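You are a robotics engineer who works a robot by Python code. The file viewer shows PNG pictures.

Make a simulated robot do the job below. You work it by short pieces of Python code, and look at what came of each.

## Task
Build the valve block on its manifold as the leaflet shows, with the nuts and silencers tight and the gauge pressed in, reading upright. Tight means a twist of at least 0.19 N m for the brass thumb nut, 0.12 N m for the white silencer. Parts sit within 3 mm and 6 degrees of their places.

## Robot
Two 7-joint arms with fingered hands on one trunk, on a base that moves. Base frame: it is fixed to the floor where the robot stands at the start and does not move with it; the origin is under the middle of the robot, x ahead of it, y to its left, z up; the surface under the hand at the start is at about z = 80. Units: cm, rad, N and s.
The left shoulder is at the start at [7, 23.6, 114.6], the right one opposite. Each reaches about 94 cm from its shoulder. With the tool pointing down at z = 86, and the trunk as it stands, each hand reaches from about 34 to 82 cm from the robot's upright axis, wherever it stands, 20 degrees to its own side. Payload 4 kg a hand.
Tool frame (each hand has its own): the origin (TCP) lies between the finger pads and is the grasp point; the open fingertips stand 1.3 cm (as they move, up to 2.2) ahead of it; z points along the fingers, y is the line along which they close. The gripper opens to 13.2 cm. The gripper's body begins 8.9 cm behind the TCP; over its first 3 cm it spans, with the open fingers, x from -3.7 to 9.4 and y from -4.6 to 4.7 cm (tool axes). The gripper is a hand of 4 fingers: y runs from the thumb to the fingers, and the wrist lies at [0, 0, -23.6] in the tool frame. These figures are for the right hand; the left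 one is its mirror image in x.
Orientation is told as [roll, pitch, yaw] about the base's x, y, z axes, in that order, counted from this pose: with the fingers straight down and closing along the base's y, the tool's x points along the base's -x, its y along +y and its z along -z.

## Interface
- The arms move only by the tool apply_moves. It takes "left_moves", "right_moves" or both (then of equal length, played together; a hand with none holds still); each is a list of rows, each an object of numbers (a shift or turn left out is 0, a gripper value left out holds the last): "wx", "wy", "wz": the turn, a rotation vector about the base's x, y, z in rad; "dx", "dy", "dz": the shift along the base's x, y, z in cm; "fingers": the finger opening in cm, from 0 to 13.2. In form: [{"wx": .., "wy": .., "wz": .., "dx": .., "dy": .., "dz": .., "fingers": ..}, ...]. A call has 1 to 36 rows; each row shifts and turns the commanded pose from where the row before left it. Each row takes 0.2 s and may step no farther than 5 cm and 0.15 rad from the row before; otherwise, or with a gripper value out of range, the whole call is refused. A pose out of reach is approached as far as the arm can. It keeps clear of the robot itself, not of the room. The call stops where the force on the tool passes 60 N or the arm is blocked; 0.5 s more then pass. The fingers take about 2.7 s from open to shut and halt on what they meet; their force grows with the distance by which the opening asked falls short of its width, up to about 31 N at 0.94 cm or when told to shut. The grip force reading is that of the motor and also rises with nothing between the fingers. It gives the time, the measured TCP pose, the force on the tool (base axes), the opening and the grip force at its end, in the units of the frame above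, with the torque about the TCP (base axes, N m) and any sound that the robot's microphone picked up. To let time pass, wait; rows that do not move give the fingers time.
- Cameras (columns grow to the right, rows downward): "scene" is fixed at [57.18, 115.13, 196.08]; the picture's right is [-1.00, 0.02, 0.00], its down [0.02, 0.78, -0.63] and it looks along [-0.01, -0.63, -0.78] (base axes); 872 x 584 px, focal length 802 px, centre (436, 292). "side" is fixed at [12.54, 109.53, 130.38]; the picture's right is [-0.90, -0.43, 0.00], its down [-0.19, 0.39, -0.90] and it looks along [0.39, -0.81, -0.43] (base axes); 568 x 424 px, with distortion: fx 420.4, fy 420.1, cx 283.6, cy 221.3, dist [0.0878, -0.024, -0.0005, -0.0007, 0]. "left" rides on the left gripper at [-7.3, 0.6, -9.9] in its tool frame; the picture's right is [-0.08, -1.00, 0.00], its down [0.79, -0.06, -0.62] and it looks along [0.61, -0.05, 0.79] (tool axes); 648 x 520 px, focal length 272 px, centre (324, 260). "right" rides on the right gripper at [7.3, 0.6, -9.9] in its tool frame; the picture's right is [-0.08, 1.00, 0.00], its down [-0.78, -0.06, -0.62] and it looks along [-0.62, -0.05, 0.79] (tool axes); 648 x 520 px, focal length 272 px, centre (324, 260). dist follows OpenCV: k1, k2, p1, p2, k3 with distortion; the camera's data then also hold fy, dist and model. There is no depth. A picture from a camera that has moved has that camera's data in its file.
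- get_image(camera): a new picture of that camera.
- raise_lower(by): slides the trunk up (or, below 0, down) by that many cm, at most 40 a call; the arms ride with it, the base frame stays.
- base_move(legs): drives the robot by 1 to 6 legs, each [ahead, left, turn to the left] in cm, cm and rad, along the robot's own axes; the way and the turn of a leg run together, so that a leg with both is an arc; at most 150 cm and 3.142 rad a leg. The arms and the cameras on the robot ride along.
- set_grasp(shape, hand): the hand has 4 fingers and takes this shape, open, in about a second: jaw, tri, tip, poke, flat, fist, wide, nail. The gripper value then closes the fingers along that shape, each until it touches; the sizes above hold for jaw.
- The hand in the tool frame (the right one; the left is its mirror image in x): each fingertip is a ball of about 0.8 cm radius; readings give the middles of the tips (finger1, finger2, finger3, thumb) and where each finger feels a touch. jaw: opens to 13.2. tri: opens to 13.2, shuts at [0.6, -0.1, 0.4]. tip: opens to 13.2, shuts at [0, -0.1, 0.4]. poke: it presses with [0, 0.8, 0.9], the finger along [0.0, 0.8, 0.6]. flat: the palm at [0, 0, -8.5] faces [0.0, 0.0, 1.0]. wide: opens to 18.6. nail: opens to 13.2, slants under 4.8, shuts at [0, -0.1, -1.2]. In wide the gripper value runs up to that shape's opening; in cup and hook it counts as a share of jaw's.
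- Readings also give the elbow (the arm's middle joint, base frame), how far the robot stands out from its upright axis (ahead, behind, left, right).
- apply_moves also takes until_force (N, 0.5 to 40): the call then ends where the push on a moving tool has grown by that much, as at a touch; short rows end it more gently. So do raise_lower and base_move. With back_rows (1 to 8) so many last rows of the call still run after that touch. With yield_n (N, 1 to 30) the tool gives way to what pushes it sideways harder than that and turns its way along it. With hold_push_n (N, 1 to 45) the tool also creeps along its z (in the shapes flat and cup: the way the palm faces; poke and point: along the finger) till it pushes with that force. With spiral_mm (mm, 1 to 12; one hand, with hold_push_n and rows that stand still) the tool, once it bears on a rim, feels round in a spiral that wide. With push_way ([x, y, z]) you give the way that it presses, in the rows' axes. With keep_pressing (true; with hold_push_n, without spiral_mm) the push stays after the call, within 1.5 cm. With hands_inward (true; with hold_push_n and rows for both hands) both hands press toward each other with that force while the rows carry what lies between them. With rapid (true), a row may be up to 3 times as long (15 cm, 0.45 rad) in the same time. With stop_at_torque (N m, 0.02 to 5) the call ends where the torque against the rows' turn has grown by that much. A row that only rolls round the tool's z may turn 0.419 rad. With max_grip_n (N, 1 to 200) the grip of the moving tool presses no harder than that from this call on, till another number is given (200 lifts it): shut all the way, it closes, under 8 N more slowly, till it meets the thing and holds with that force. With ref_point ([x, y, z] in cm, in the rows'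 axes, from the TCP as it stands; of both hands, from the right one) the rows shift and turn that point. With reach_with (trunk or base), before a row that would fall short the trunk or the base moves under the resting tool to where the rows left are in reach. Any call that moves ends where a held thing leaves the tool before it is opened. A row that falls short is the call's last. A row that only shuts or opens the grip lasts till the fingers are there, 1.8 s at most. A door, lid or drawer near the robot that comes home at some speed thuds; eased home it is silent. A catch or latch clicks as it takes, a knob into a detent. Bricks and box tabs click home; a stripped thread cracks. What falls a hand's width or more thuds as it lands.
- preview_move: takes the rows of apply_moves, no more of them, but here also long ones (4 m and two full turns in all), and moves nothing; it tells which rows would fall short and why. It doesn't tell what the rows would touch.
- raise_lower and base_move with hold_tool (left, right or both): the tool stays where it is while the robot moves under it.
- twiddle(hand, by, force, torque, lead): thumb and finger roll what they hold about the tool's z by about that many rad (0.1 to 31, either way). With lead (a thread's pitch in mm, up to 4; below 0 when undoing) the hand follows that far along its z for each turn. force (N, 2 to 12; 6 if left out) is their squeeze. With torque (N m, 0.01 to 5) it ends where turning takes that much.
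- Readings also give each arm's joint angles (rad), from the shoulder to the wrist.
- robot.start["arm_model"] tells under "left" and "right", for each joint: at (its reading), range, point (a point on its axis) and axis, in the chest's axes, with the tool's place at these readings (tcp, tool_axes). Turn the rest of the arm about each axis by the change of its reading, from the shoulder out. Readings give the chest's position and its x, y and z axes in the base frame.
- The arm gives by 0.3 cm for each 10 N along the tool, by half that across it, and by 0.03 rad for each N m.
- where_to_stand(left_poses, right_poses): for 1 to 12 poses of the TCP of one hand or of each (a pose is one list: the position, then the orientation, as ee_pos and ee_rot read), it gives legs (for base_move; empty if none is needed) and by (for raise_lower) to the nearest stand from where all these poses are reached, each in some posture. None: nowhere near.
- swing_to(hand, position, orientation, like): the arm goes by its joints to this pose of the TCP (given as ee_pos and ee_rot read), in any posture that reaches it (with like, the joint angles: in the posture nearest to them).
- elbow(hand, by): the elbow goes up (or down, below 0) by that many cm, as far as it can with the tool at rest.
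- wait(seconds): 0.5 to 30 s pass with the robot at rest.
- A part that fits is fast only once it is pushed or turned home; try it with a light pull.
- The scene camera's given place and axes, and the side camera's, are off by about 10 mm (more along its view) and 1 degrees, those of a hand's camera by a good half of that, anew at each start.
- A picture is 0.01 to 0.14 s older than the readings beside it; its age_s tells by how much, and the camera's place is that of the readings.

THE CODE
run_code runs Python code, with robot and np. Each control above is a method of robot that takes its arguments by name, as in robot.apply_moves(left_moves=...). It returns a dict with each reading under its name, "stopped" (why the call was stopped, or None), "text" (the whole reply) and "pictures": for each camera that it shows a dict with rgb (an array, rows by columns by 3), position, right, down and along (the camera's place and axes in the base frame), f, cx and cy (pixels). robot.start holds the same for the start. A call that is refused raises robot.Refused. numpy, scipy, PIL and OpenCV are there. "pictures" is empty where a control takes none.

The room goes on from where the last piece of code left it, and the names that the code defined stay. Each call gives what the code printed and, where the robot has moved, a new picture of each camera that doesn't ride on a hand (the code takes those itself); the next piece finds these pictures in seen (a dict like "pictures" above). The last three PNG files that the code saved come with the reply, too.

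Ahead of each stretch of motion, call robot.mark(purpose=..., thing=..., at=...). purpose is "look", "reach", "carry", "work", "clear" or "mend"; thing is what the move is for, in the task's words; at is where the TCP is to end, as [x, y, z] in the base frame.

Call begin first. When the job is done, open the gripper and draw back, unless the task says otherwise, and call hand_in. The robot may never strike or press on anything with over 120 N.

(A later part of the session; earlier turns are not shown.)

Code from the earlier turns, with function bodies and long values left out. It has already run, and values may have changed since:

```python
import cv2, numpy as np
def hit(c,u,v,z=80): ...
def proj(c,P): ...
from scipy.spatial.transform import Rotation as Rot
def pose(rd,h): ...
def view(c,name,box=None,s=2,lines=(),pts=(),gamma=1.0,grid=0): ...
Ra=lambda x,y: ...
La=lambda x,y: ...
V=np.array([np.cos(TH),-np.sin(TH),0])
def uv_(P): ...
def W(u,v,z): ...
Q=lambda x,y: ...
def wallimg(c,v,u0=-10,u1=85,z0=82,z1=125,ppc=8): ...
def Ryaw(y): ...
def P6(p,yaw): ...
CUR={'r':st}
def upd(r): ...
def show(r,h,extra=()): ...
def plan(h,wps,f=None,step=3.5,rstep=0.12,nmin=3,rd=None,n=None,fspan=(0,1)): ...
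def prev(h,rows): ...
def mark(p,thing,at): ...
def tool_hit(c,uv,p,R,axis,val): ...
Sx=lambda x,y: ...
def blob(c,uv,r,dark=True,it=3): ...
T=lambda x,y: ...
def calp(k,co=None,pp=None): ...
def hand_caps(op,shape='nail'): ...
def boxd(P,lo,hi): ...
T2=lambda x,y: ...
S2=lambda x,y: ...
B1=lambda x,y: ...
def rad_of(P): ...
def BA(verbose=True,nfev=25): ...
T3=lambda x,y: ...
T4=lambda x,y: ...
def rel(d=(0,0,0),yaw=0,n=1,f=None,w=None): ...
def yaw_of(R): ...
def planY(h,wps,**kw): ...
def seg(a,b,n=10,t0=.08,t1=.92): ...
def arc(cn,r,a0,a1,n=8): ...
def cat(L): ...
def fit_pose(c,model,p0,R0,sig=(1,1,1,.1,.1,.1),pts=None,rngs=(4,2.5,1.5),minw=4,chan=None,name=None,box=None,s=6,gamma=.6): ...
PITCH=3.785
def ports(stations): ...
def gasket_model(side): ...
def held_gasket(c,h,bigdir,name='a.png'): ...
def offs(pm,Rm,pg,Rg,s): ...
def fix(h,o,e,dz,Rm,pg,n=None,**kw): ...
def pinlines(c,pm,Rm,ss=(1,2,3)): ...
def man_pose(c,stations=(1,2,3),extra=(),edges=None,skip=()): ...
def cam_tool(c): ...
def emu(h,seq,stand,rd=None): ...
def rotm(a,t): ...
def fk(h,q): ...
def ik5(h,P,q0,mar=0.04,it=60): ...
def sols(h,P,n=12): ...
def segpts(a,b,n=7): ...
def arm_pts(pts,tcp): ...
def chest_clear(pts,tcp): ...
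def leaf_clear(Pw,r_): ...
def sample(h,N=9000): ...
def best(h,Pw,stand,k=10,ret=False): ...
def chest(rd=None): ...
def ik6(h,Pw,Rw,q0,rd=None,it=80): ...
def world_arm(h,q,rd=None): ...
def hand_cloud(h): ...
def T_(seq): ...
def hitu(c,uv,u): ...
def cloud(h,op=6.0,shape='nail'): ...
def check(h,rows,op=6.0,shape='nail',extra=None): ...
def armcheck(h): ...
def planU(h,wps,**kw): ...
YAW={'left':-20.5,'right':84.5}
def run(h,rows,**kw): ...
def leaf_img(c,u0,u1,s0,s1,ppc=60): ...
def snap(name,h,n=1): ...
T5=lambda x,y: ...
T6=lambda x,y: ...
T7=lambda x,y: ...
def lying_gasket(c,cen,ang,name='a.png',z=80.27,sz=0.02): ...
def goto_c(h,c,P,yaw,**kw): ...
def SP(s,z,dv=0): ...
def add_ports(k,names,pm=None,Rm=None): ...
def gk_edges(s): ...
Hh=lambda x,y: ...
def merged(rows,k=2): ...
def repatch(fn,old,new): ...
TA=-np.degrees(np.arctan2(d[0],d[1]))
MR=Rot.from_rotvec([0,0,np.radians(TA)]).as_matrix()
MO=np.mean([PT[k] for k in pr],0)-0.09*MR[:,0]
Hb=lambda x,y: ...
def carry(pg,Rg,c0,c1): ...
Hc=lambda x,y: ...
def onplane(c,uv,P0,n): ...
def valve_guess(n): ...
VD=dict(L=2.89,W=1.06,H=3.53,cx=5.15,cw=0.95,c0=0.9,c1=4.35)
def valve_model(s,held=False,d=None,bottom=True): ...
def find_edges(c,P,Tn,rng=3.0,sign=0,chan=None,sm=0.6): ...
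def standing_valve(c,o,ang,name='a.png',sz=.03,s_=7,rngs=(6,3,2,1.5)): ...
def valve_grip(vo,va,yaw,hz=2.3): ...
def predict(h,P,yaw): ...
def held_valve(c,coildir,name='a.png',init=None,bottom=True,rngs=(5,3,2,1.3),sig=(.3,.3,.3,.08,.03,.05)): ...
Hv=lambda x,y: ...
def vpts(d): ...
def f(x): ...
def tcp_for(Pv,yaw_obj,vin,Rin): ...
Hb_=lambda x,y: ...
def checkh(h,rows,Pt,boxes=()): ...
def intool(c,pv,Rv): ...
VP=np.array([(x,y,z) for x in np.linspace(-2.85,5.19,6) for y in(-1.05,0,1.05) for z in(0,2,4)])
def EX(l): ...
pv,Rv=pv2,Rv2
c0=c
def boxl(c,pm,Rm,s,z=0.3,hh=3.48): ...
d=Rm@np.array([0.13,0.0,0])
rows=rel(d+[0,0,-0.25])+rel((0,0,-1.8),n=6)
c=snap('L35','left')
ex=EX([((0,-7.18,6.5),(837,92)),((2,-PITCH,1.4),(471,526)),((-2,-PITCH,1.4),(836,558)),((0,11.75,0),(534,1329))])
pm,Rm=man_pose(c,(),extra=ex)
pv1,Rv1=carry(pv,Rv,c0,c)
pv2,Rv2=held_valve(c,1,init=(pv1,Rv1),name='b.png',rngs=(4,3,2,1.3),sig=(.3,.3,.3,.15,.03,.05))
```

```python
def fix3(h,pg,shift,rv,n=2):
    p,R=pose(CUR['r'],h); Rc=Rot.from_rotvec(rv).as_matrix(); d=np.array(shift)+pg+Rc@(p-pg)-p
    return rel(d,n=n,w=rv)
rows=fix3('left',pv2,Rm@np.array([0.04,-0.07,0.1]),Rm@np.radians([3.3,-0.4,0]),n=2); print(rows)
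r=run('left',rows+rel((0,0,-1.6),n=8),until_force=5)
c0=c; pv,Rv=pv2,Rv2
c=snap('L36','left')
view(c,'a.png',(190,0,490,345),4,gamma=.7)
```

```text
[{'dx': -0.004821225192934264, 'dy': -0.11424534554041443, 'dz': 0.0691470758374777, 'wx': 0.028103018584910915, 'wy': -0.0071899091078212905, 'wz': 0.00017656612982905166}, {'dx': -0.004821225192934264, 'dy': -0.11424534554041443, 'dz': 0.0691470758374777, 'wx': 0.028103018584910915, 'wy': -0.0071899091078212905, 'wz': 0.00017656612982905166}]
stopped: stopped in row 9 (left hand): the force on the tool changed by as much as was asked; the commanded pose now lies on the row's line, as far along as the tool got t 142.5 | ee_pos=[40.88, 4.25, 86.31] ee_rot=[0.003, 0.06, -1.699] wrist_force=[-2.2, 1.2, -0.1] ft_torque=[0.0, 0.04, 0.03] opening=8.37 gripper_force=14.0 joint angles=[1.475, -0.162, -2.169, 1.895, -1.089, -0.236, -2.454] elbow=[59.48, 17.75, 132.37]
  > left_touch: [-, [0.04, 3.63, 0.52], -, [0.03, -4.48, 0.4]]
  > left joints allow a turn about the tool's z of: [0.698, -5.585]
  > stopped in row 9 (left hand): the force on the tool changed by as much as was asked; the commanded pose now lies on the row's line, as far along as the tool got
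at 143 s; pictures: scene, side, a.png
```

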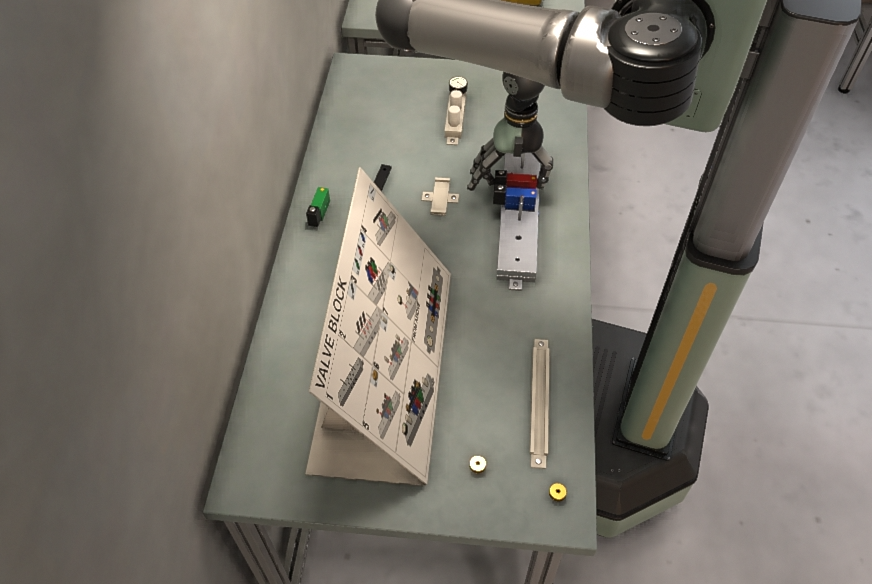

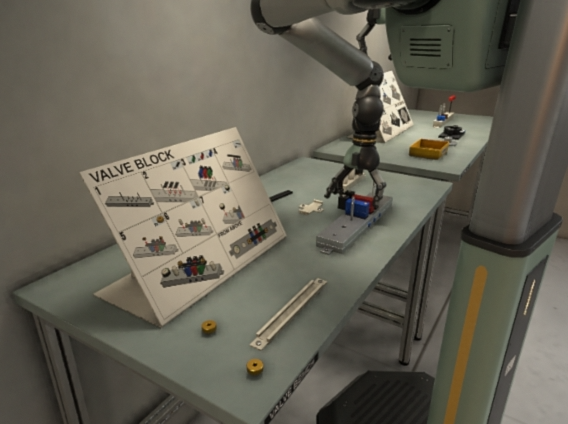

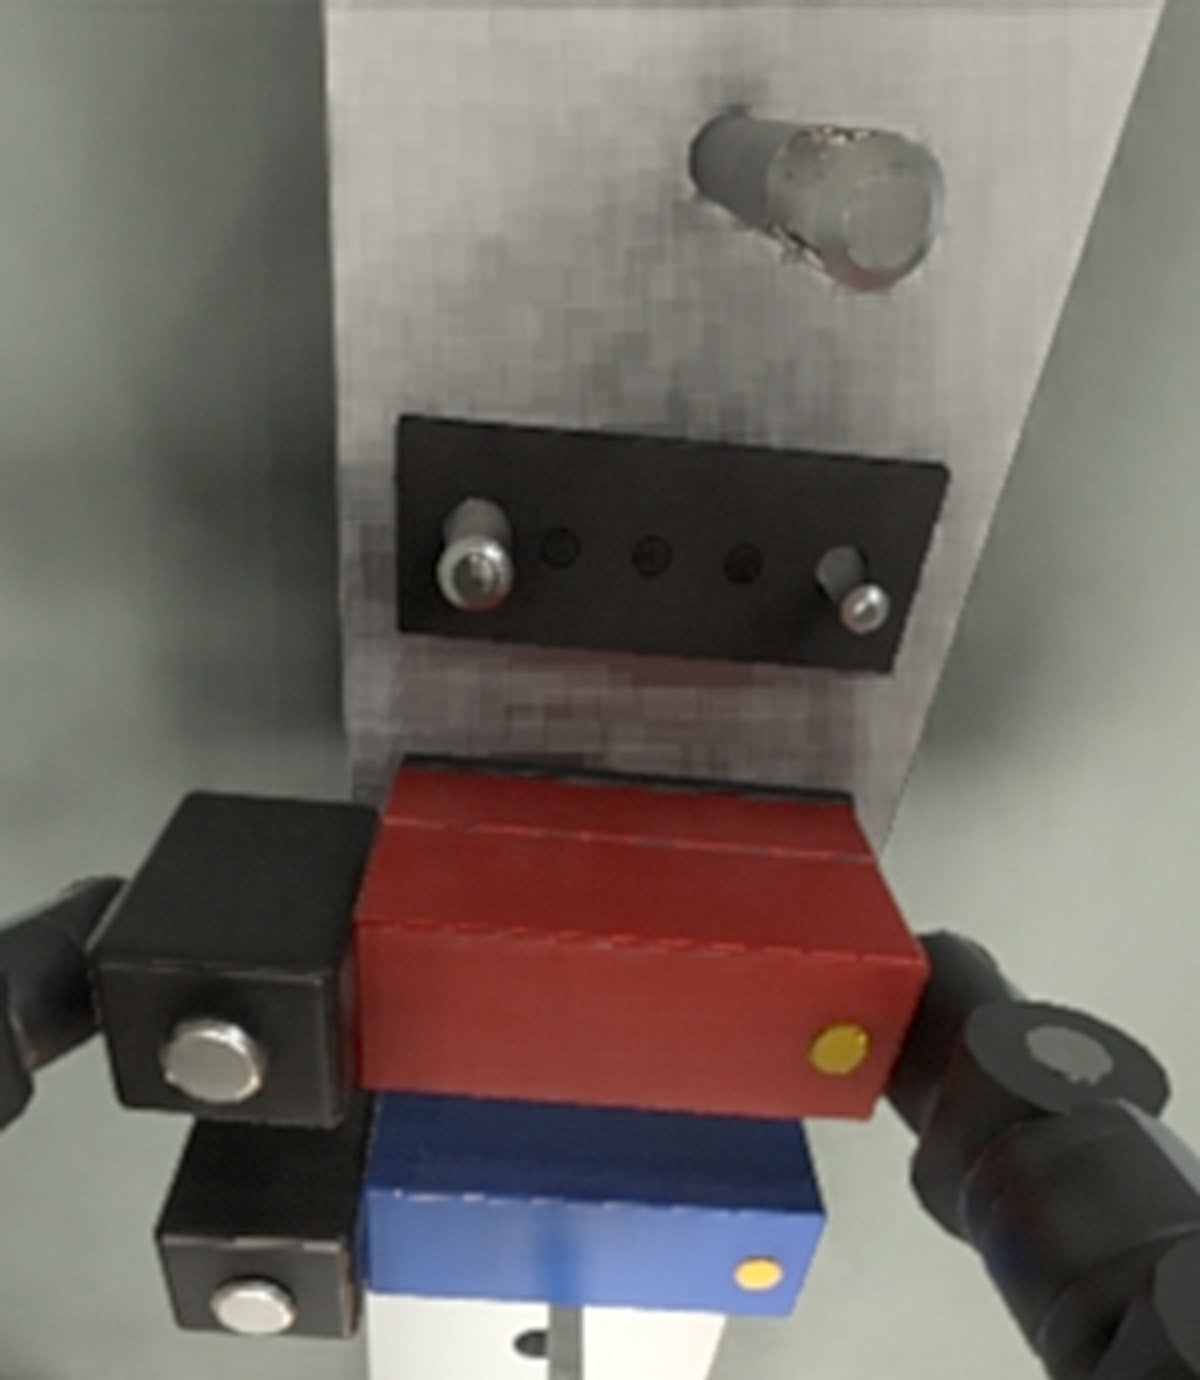

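```python
def planV(h,wps,**kw):
    """as planU, but the tool ends straight down"""
    p0,R0=pose(CUR['r'],h); y0=yaw_of(R0); y0+=360*round((YAW[h]-y0)/360); out=[];pp,yy=p0,y0
    for P,y in wps:
        y=yy if y is None else y; P=np.array(P,float); n=int(abs(y-yy)//150)+1
        for k in range(1,n+1): out.append((pp+(P-pp)*k/n,Ryaw(yy+(y-yy)*k/n)))
        pp,yy=P,y
    return plan(h,out,**kw)
go,ga=valve_guess('green'); g=valve_grip(go,ga,ga+90); print(go,ga,g,uv_(g))
p,R=pose(CUR['r'],'left')
hov=g+[0,0,8]
wps=[(p+[0,0,7],-97),(W(9,52,96),-10),(W(10,66,96),85),(hov,ga+90)]
rows=planV('left',wps,step=3.5,rstep=.142); check('left',rows,10,'tip',extra=[((7.9,35.6,80),(13.9,43.8,87.7))]); t=prev('left',rows)
```

```text
[78.94  5.15 80.  ] 77.42282422115348 [79.19  6.25 82.77] [15.51 77.9  82.77]
clear {'leaf': (8.5, 26), 'wall': (2.9, 37), 'stud': (5.4, 8), 'man': (2.6, 1), 'extra': (0.4, 1)}
37 rows: every row is in reach
left fingertips at the last pose, as now bent (base frame): [[74.8, -1.1, 90.8], [77.9, 1.9, 90.5], [79.2, -2.4, 90.8], [80.1, 11.0, 90.7]]
at 143 s; pictures: scene, side
```

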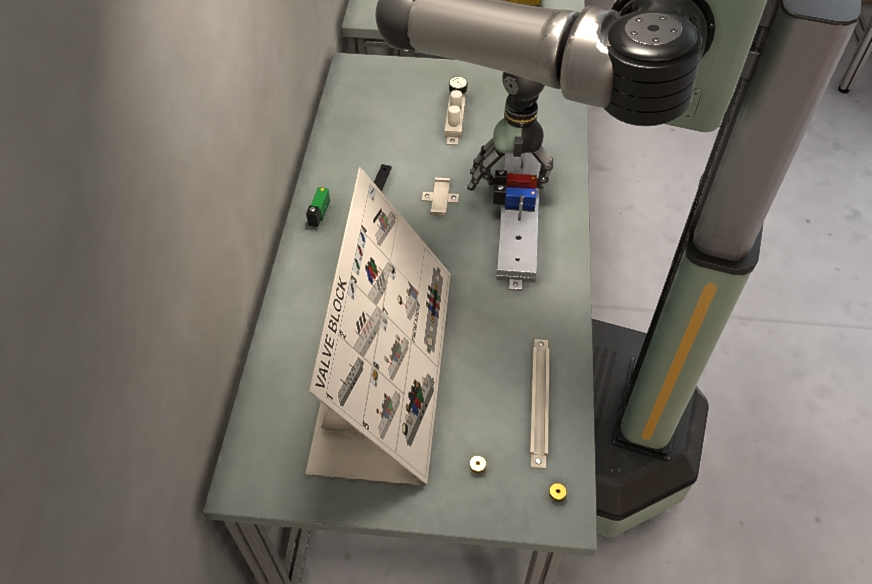

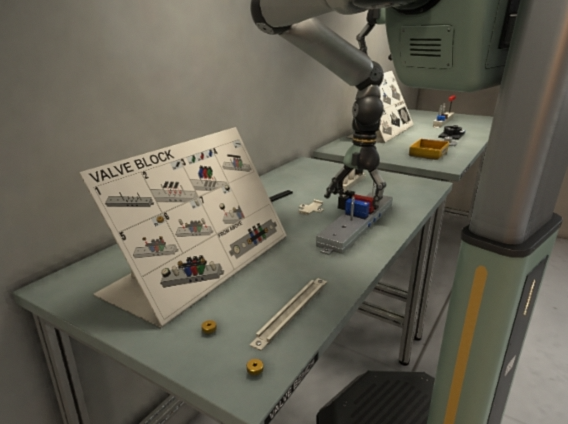

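```python
mark('clear','red valve',list(p+[0,0,7]))
r=run('left',rel(f=10.0))
r=run('left',planV('left',[(p+[0.3,0,6.5],-97)],step=3.5))
cA=snap('L37','left')
wps=[(W(9,52,96),-10),(W(10,66,96),85),(hov,ga+90)]
rows=planV('left',wps,step=3.5,rstep=.142); check('left',rows,10,'tip',extra=[((7.9,35.6,80),(13.9,43.8,87.7))]); t=prev('left',rows)
if t.startswith('every row') and len(rows)<=36:
    mark('reach','green valve',list(g))
    r=run('left',rows); armcheck('left')
    c=snap('L38','left'); view(c,'b.png',s=2,gamma=.7,pts=[proj(c,g)])
view(cA,'a.png',(190,0,490,345),4,gamma=.7)
```

```text
stopped: None t 144.4 | ee_pos=[40.98, 4.2, 86.25] ee_rot=[0.004, 0.059, -1.694] wrist_force=[0.6, 1.2, -0.3] ft_torque=[-0.04, 0.01, 0.04] opening=10.21 gripper_force=0.1 joint angles=[1.475, -0.164, -2.171, 1.892, -1.087, -0.237, -2.454] elbow=[59.38, 17.41, 132.38]
  > left joints allow a turn about the tool's z of: [0.698, -5.585]
stopped: None t 145.7 | ee_pos=[41.14, 4.35, 93.04] ee_rot=[0.003, 0.004, -1.69] wrist_force=[0.6, 0.6, -0.2] ft_torque=[-0.01, -0.04, 0.04] opening=10.06 gripper_force=0.0 joint angles=[1.606, -0.082, -2.046, 2.077, -1.134, -0.197, -2.365] elbow=[61.27, 19.5, 136.93]
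  > left joints allow a turn about the tool's z of: [0.698, -5.411]
clear {'leaf': (8.5, 24), 'wall': (2.9, 35), 'stud': (5.2, 5), 'man': (8.7, 1), 'extra': (4.1, 1)}
35 rows: every row is in reach
left fingertips at the last pose, as now bent (base frame): [[74.7, -3.3, 91.9], [77.9, 0.5, 90.2], [79.2, -4.3, 91.9], [80.4, 12.1, 90.3]]
stopped: None t 153.6 | ee_pos=[78.96, 6.33, 90.84] ee_rot=[-0.006, -0.006, 2.92] wrist_force=[-1.1, -0.3, 0.2] ft_torque=[-0.04, -0.01, -0.01] opening=10.06 gripper_force=0.1 joint angles=[1.429, 0.201, -1.85, 0.96, -1.244, 0.061, 0.925] elbow=[64.19, 28.86, 131.33]
  > left joints allow a turn about the tool's z of: [4.363, -2.269]
arm: leaf 15.2 wall 4.0 elbow [ 35.87  60.47 131.39] j5 [ 15.1   77.28 122.39]
at 154 s; pictures: scene, side, b.png, a.png
```

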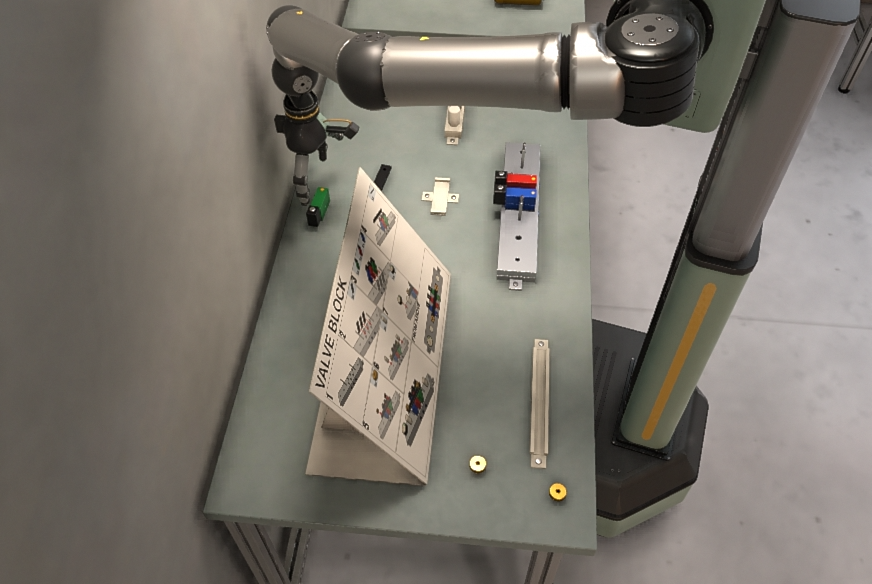

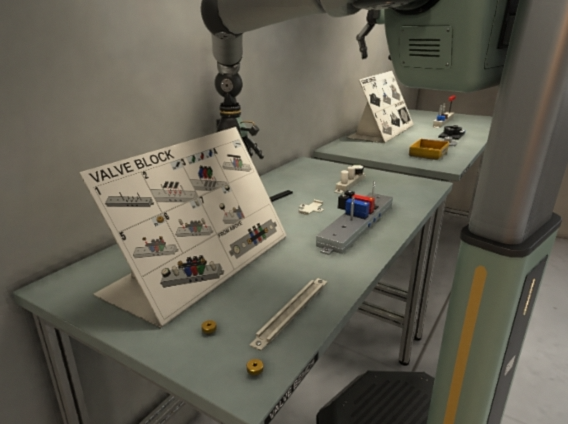

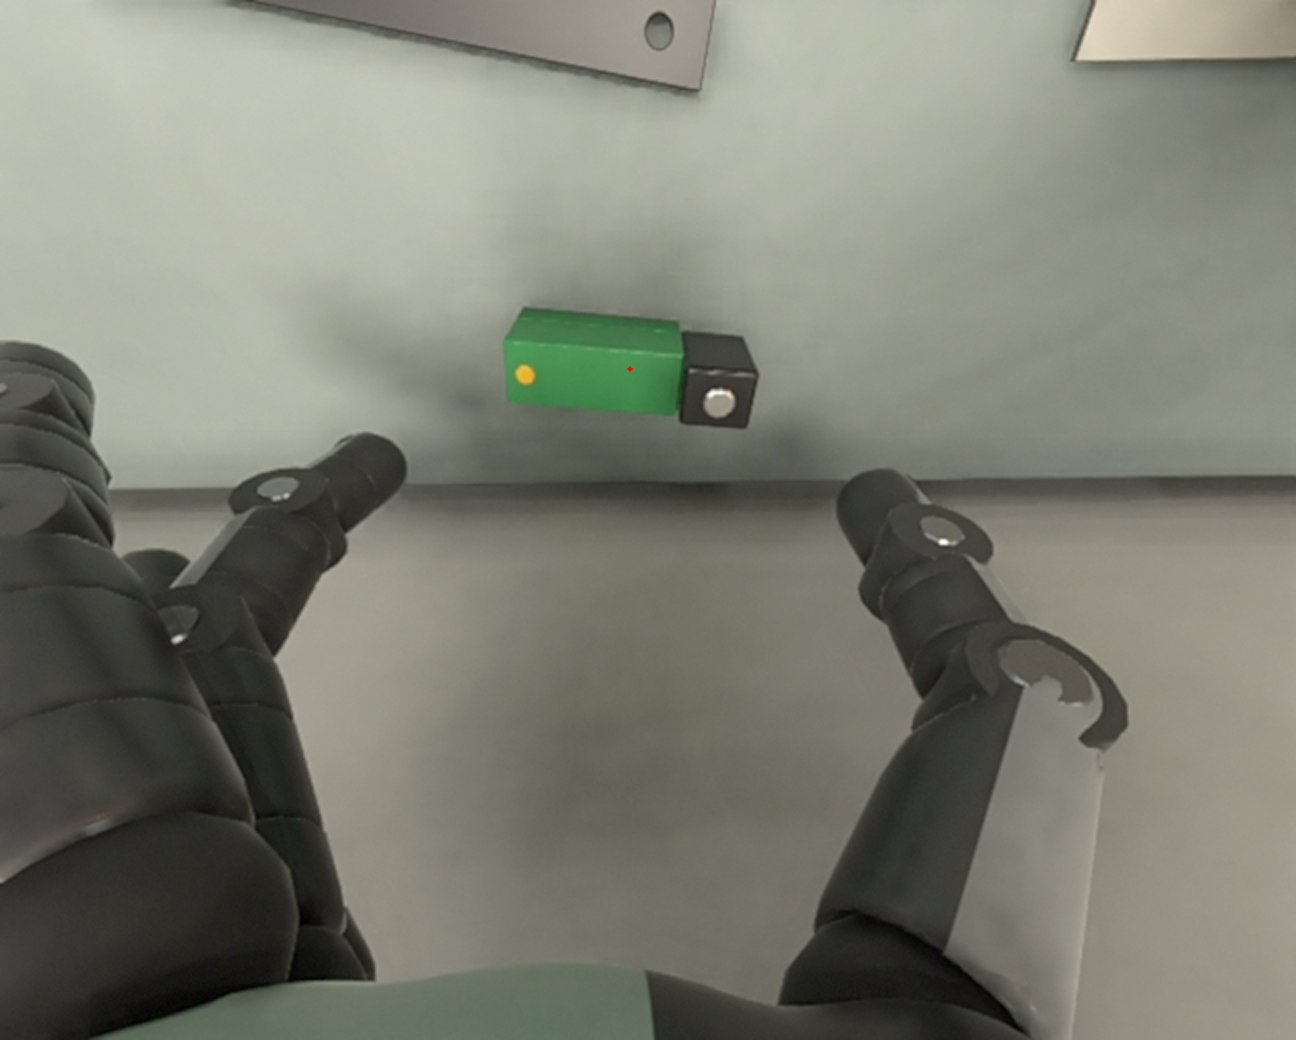

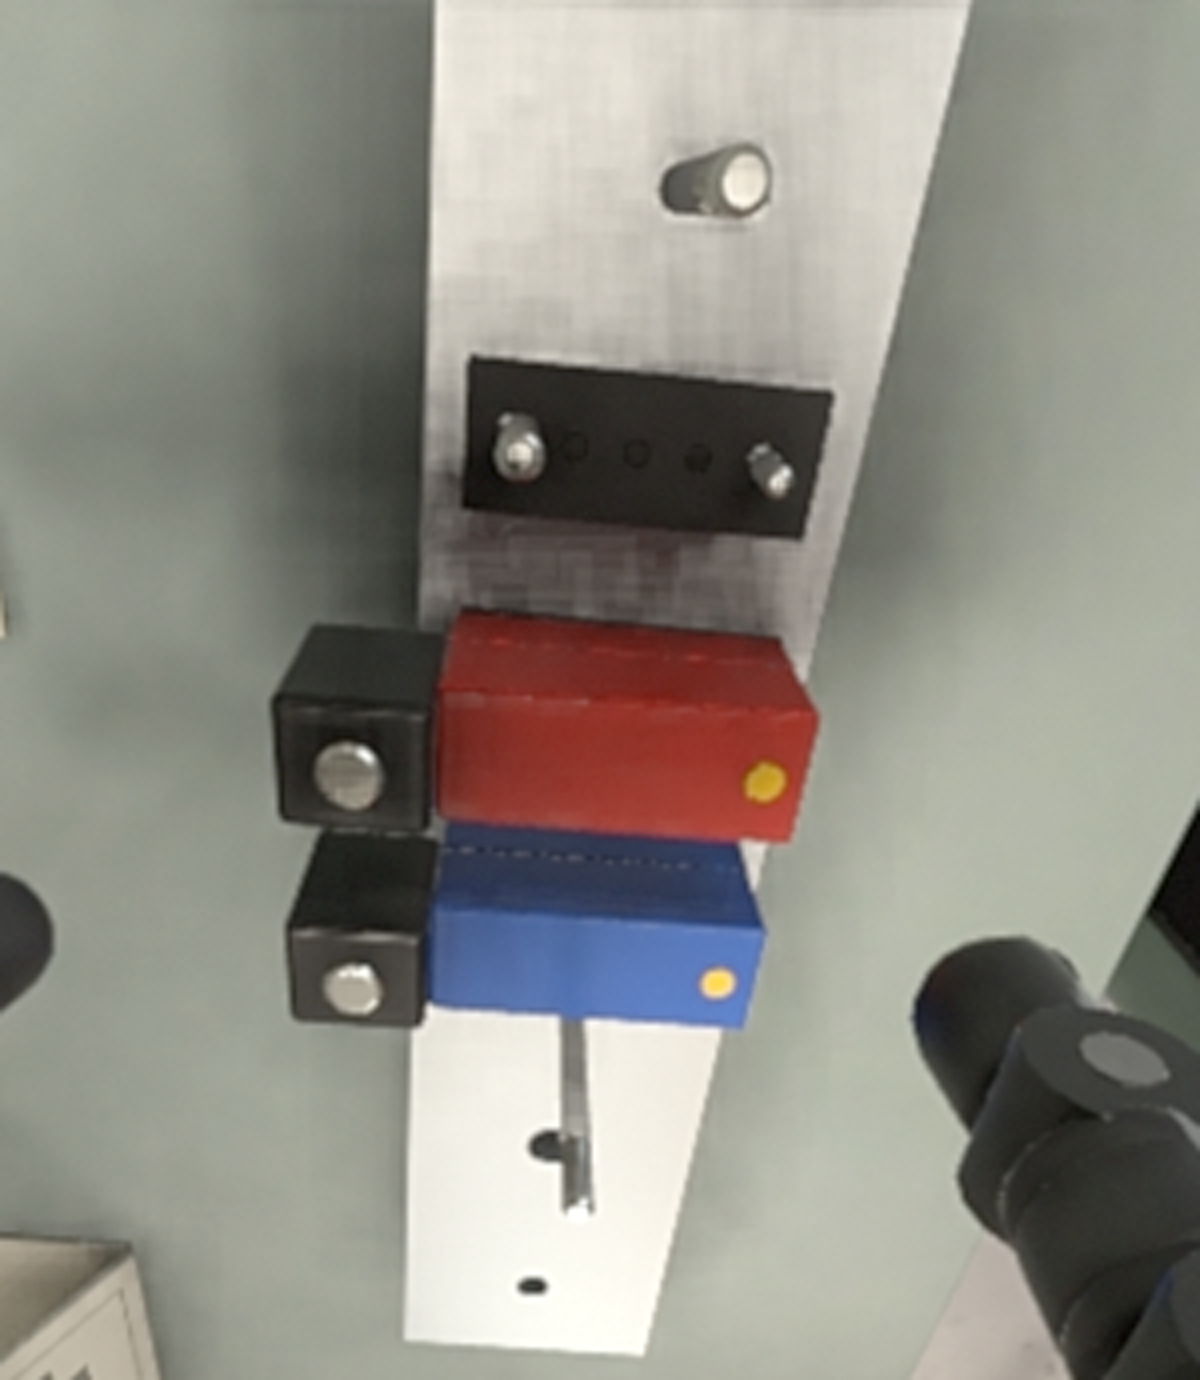

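```python
ex=EX([((0,-7.18,6.5),(745,180)),((2,-PITCH,1.4),(518,455)),((-2,-PITCH,1.4),(777,480)),((0,7.19,6.5),(578,1214)),((0,17.14,0),(532,1286)),((0,11.75,0),(549,1145))])
pm,Rm=man_pose(cA,(),extra=ex)
pr,Rr,rms=fit_pose(cA,valve_model(-1),pm+[0,0,.3],Rm,sig=(.3,.3,.3,.01,.02,.03),rngs=(3,2,1.3),name='b.png',box=(240,130,420,280),s=6); print(rms); offs(pm,Rm,pr,Rr,2)
for nm,px in (('red_y',(765,783)),('blue_y',(717,983))): print(nm,Rm.T@(hit(cA,*Hb_(*px),pm[2]+3.85)-pm))
go,ga=standing_valve(c,go,ga); g=valve_grip(go,ga,ga+90); print(g,uv_(g))
```

```text
manifold fit 6 rms 0.77 shift [ 0.09 -0.08  0.08] rot deg [-0.18 -0.42 -0.14]
0.8911621639374476
offset v,u,z [ 0.02 -0.18  0.48] rot deg (v,u,z) [-3.54  0.37  0.57]
red_y [-2.23  0.04  3.87]
blue_y [-2.2   3.87  3.88]
valve [79.    5.08 80.17] 77.24 rms 0.43 grip point in tool [0.37 0.13 8.45]
[79.25  6.18 82.77] [15.45 77.98 82.77]
at 154 s; pictures: b.png, a.png
```

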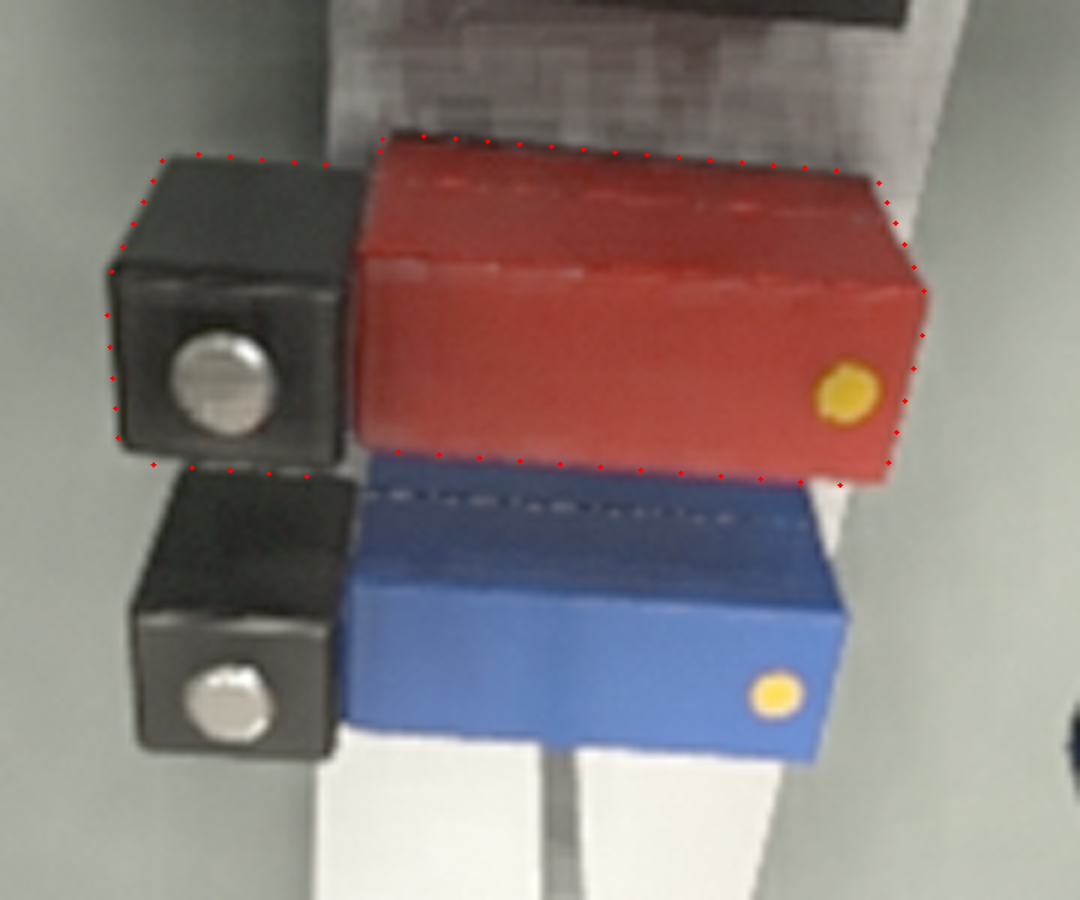

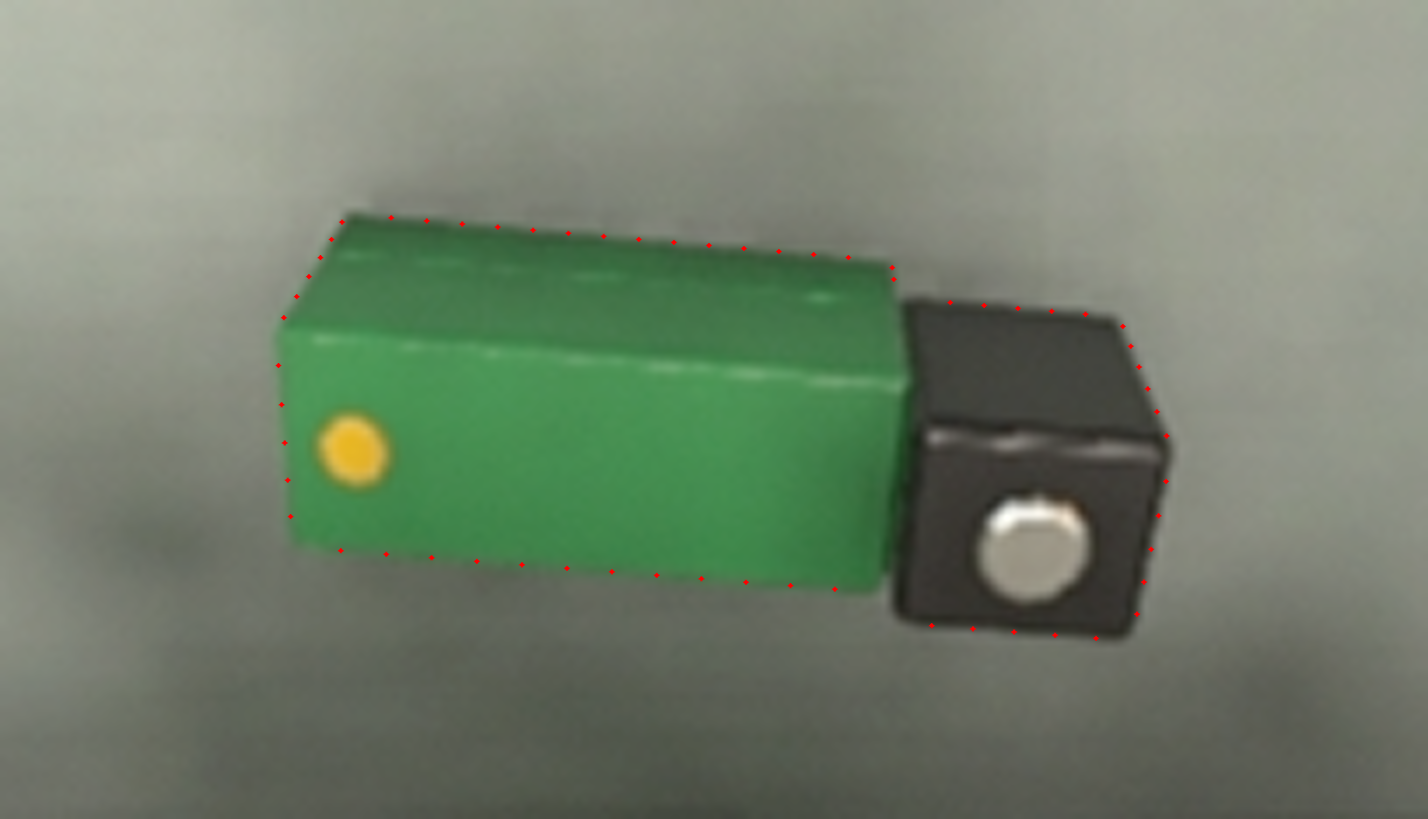

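```python
rows=goto_c('left',c,g,ga+90,step=2.5); check('left',rows,10,'tip')
r=run('left',rows)
c=snap('L39','left'); go,ga=standing_valve(c,go,ga,s_=4.5,sz=.2); armcheck('left')
```

```text
clear {'leaf': (12.2, 1), 'wall': (2.8, 5), 'stud': (29.7, 6), 'man': (28.0, 6)}
stopped: None t 155.9 | ee_pos=[79.42, 6.18, 82.86] ee_rot=[-0.006, -0.006, 2.92] wrist_force=[-0.4, 0.5, 0.5] ft_torque=[-0.01, 0.01, 0.01] opening=10.06 gripper_force=0.1 joint angles=[1.288, 0.072, -1.922, 0.667, -1.124, 0.103, 0.805] elbow=[61.7, 25.02, 126.42]
  > left joints allow a turn about the tool's z of: [4.189, -5.061]
valve [78.95  5.04 80.04] 77.22 rms 0.63 grip point in tool [-0.   -0.04  0.59]
arm: leaf 10.6 wall 3.6 elbow [ 31.81  58.43 126.37] j5 [ 14.65  77.36 114.45]
at 156 s; pictures: scene, side, a.png
```

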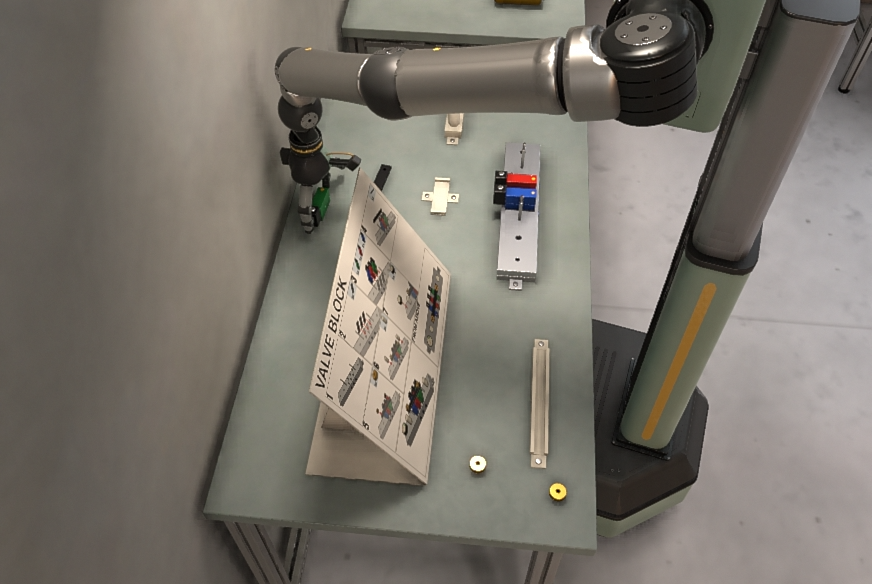

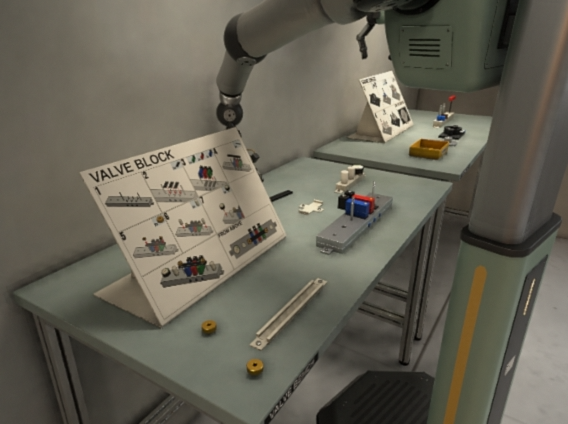

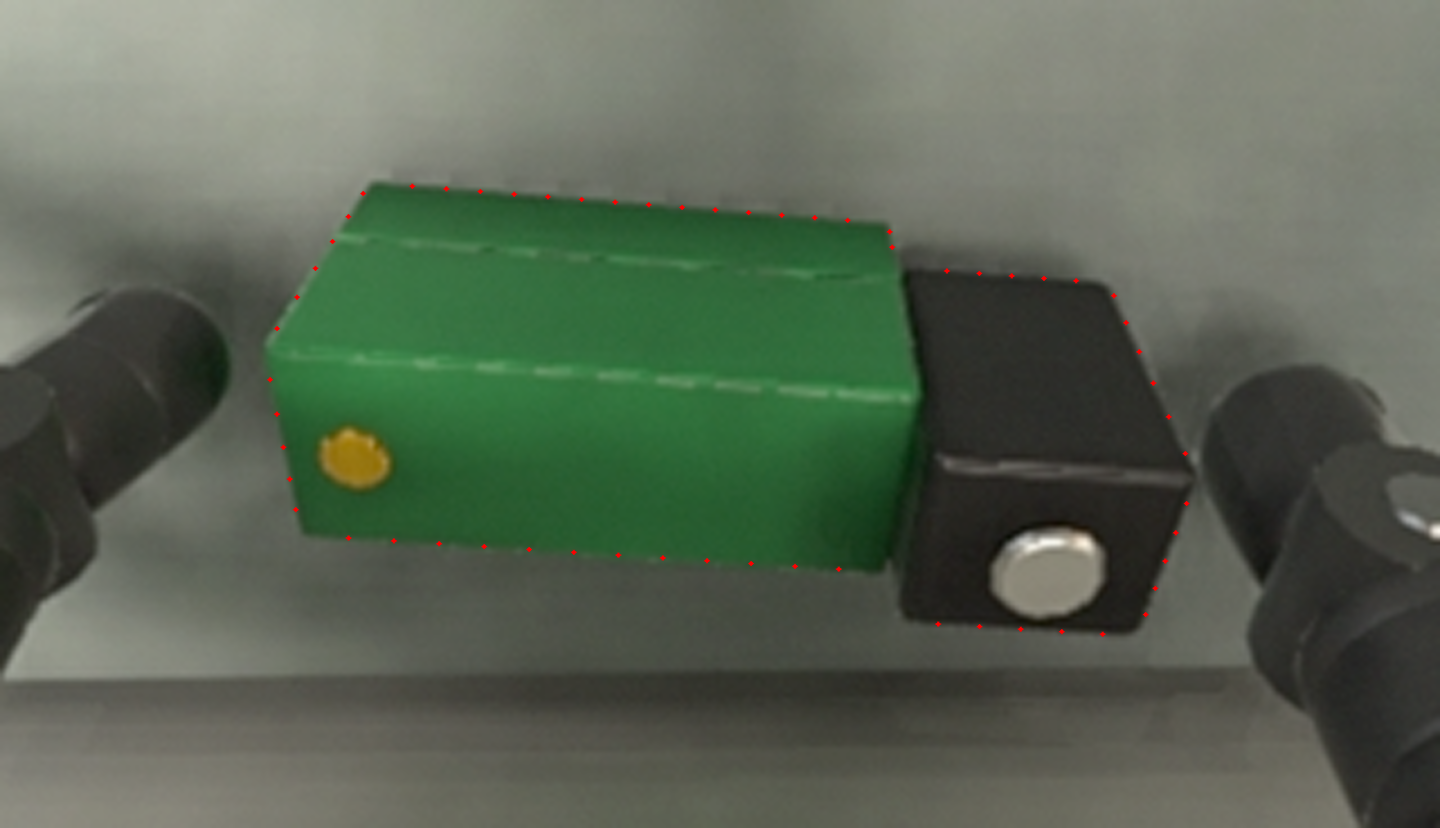

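```python
r=run('left',rel(f=6.8)+rel(),max_grip_n=14)
c=snap('L40','left'); pv,Rv=held_valve(c,-1,sig=(.3,.3,.3,.02,.02,.05)); cH=c
vin,Rin=intool(c,pv,Rv); Pt=vin+VP@Rin.T
MOL=MO+MR@np.array([0.03,-0.14,0.04])
P3,y3=tcp_for(MOL+MR@np.array([0,-PITCH,5.2]),TA,vin,Rin); y3=(y3+180)%360-180; print(P3,uv_(P3),y3)
p,R=pose(CUR['r'],'left')
wps=[(p+[-0.5,0,5],165),(W(10,60,95),125),(P3+[0,0,3.5]+2.5*V,y3+3),(P3,y3)]
rows=planV('left',wps,step=3.5,rstep=.12); check('left',rows,8.2,'tip'); checkh('left',rows,Pt,[((7.9,35.6,80),(13.9,43.8,87.8))]); t=prev('left',rows)
```

```text
stopped: None t 157.6 | ee_pos=[79.4, 6.21, 82.83] ee_rot=[-0.006, -0.006, 2.92] wrist_force=[0.0, 0.0, 0.0] ft_torque=[0.04, 0.01, 0.02] opening=7.45 gripper_force=14.1 joint angles=[1.288, 0.072, -1.922, 0.668, -1.124, 0.101, 0.806] elbow=[61.74, 25.2, 126.25]
  > left_touch: [-, [-0.06, 3.87, 0.53], -, [0.01, -4.27, 0.25]]
  > left joints allow a turn about the tool's z of: [4.189, -5.061]
valve rms 0.8 origin in tool [0.   0.94 2.71] tilt [-0.26  0.9  -0.42]
[39.73  0.37 90.92] [ 5.04 39.41 90.92] 83.32116886833103
clear {'leaf': (9.8, 5), 'wall': (2.7, 1), 'stud': (3.9, 16), 'man': (6.5, 17)}
held clear {'leaf': (14.3, 8), 'wall': (6.2, 1), 'stud': (1.8, 16), 'box': (1.9, 17)}
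17 rows: every row is in reach
left fingertips at the last pose, as now bent (base frame): [[31.3, 3.5, 90.9], [35.4, 0.7, 90.3], [30.6, -1.0, 91.0], [44.7, -0.4, 90.3]]
at 158 s; pictures: scene, side, a.png
```

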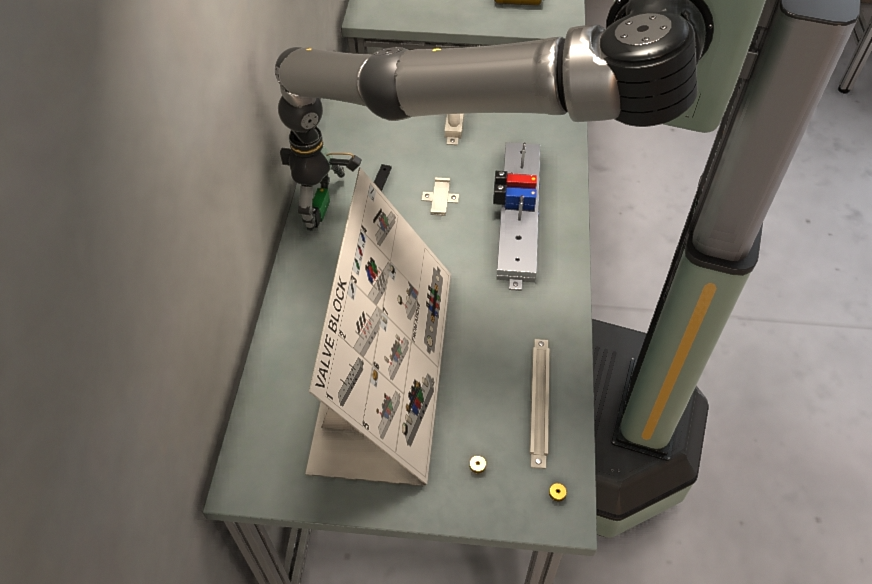

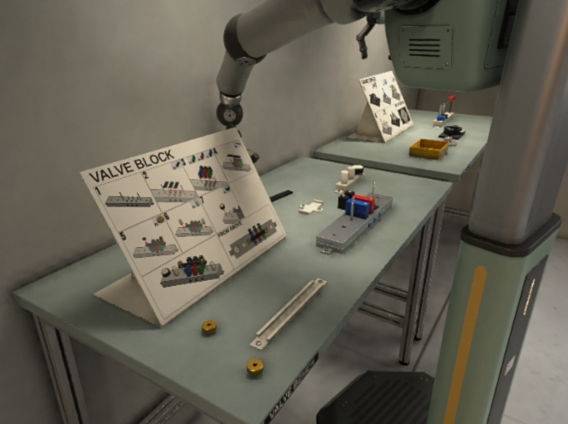

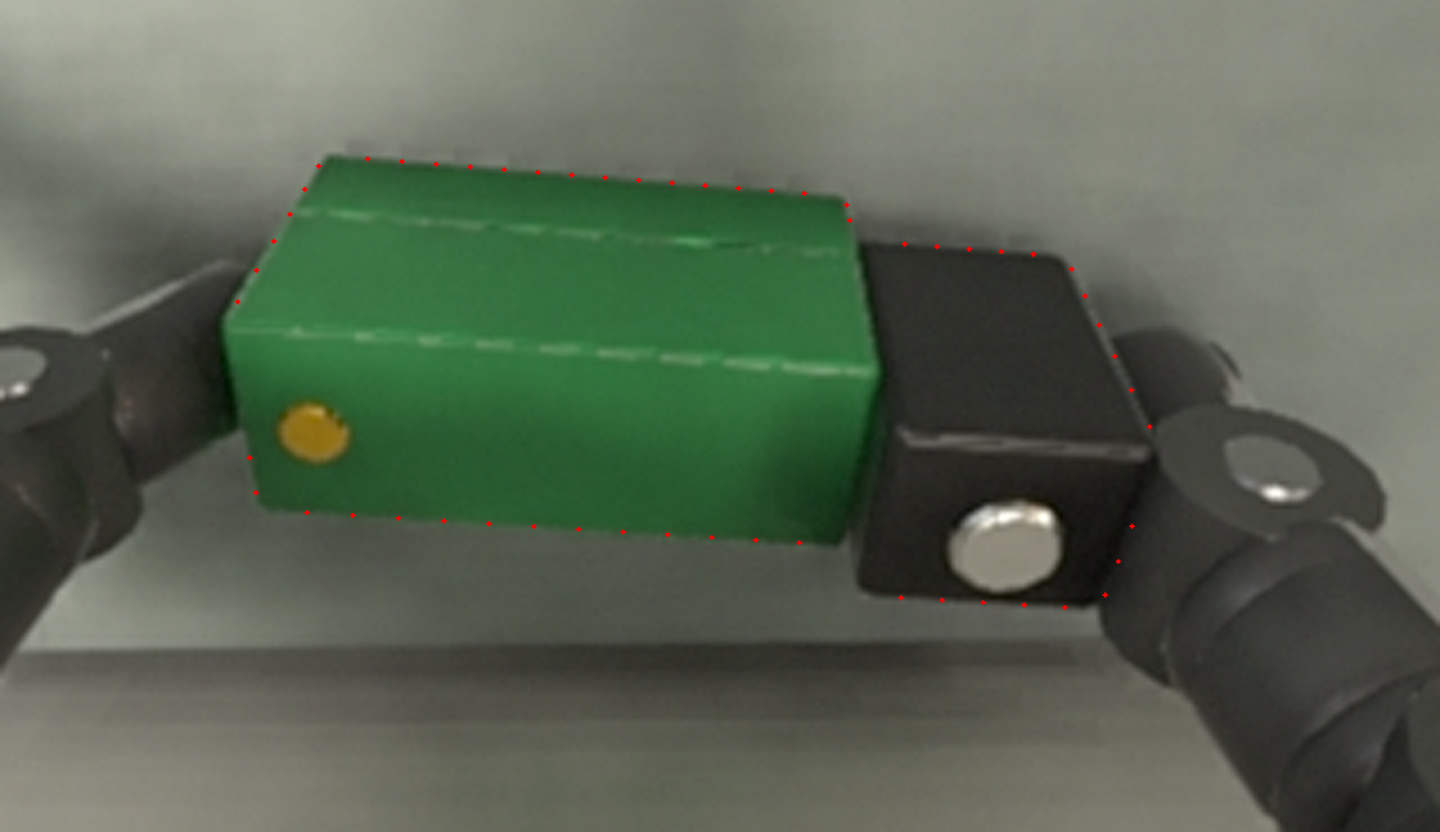

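```python
mark('carry','green valve',list(P3-[0,0,4.8]))
r=run('left',rows)
c=snap('L41','left'); pv1,Rv1=carry(pv,Rv,cH,c)
pv2,Rv2=held_valve(c,-1,init=(pv1,Rv1),name='b.png',rngs=(3,2,1.3))
view(c,'a.png',(190,0,490,345),4,lines=pinlines(c,MOL,MR,(3,)),gamma=.7)
```

```text
stopped: None t 162.3 | ee_pos=[39.73, 0.05, 90.71] ee_rot=[0.007, 0.004, 1.455] wrist_force=[0.7, 0.9, -1.7] ft_torque=[-0.03, -0.04, -0.01] opening=8.38 gripper_force=14.2 joint angles=[1.487, -0.161, -2.012, 1.901, -1.182, -0.216, 0.709] elbow=[59.42, 17.47, 132.87]
  > left_touch: [-, [0.04, 3.81, 0.46], -, [-0.03, -4.36, 0.41]]
  > left joints allow a turn about the tool's z of: [2.967, -2.269]
valve rms 0.84 origin in tool [0.03 0.92 2.7 ] tilt [ 0.09  0.19 -0.29]
at 162 s; pictures: scene, side, b.png, a.png
```

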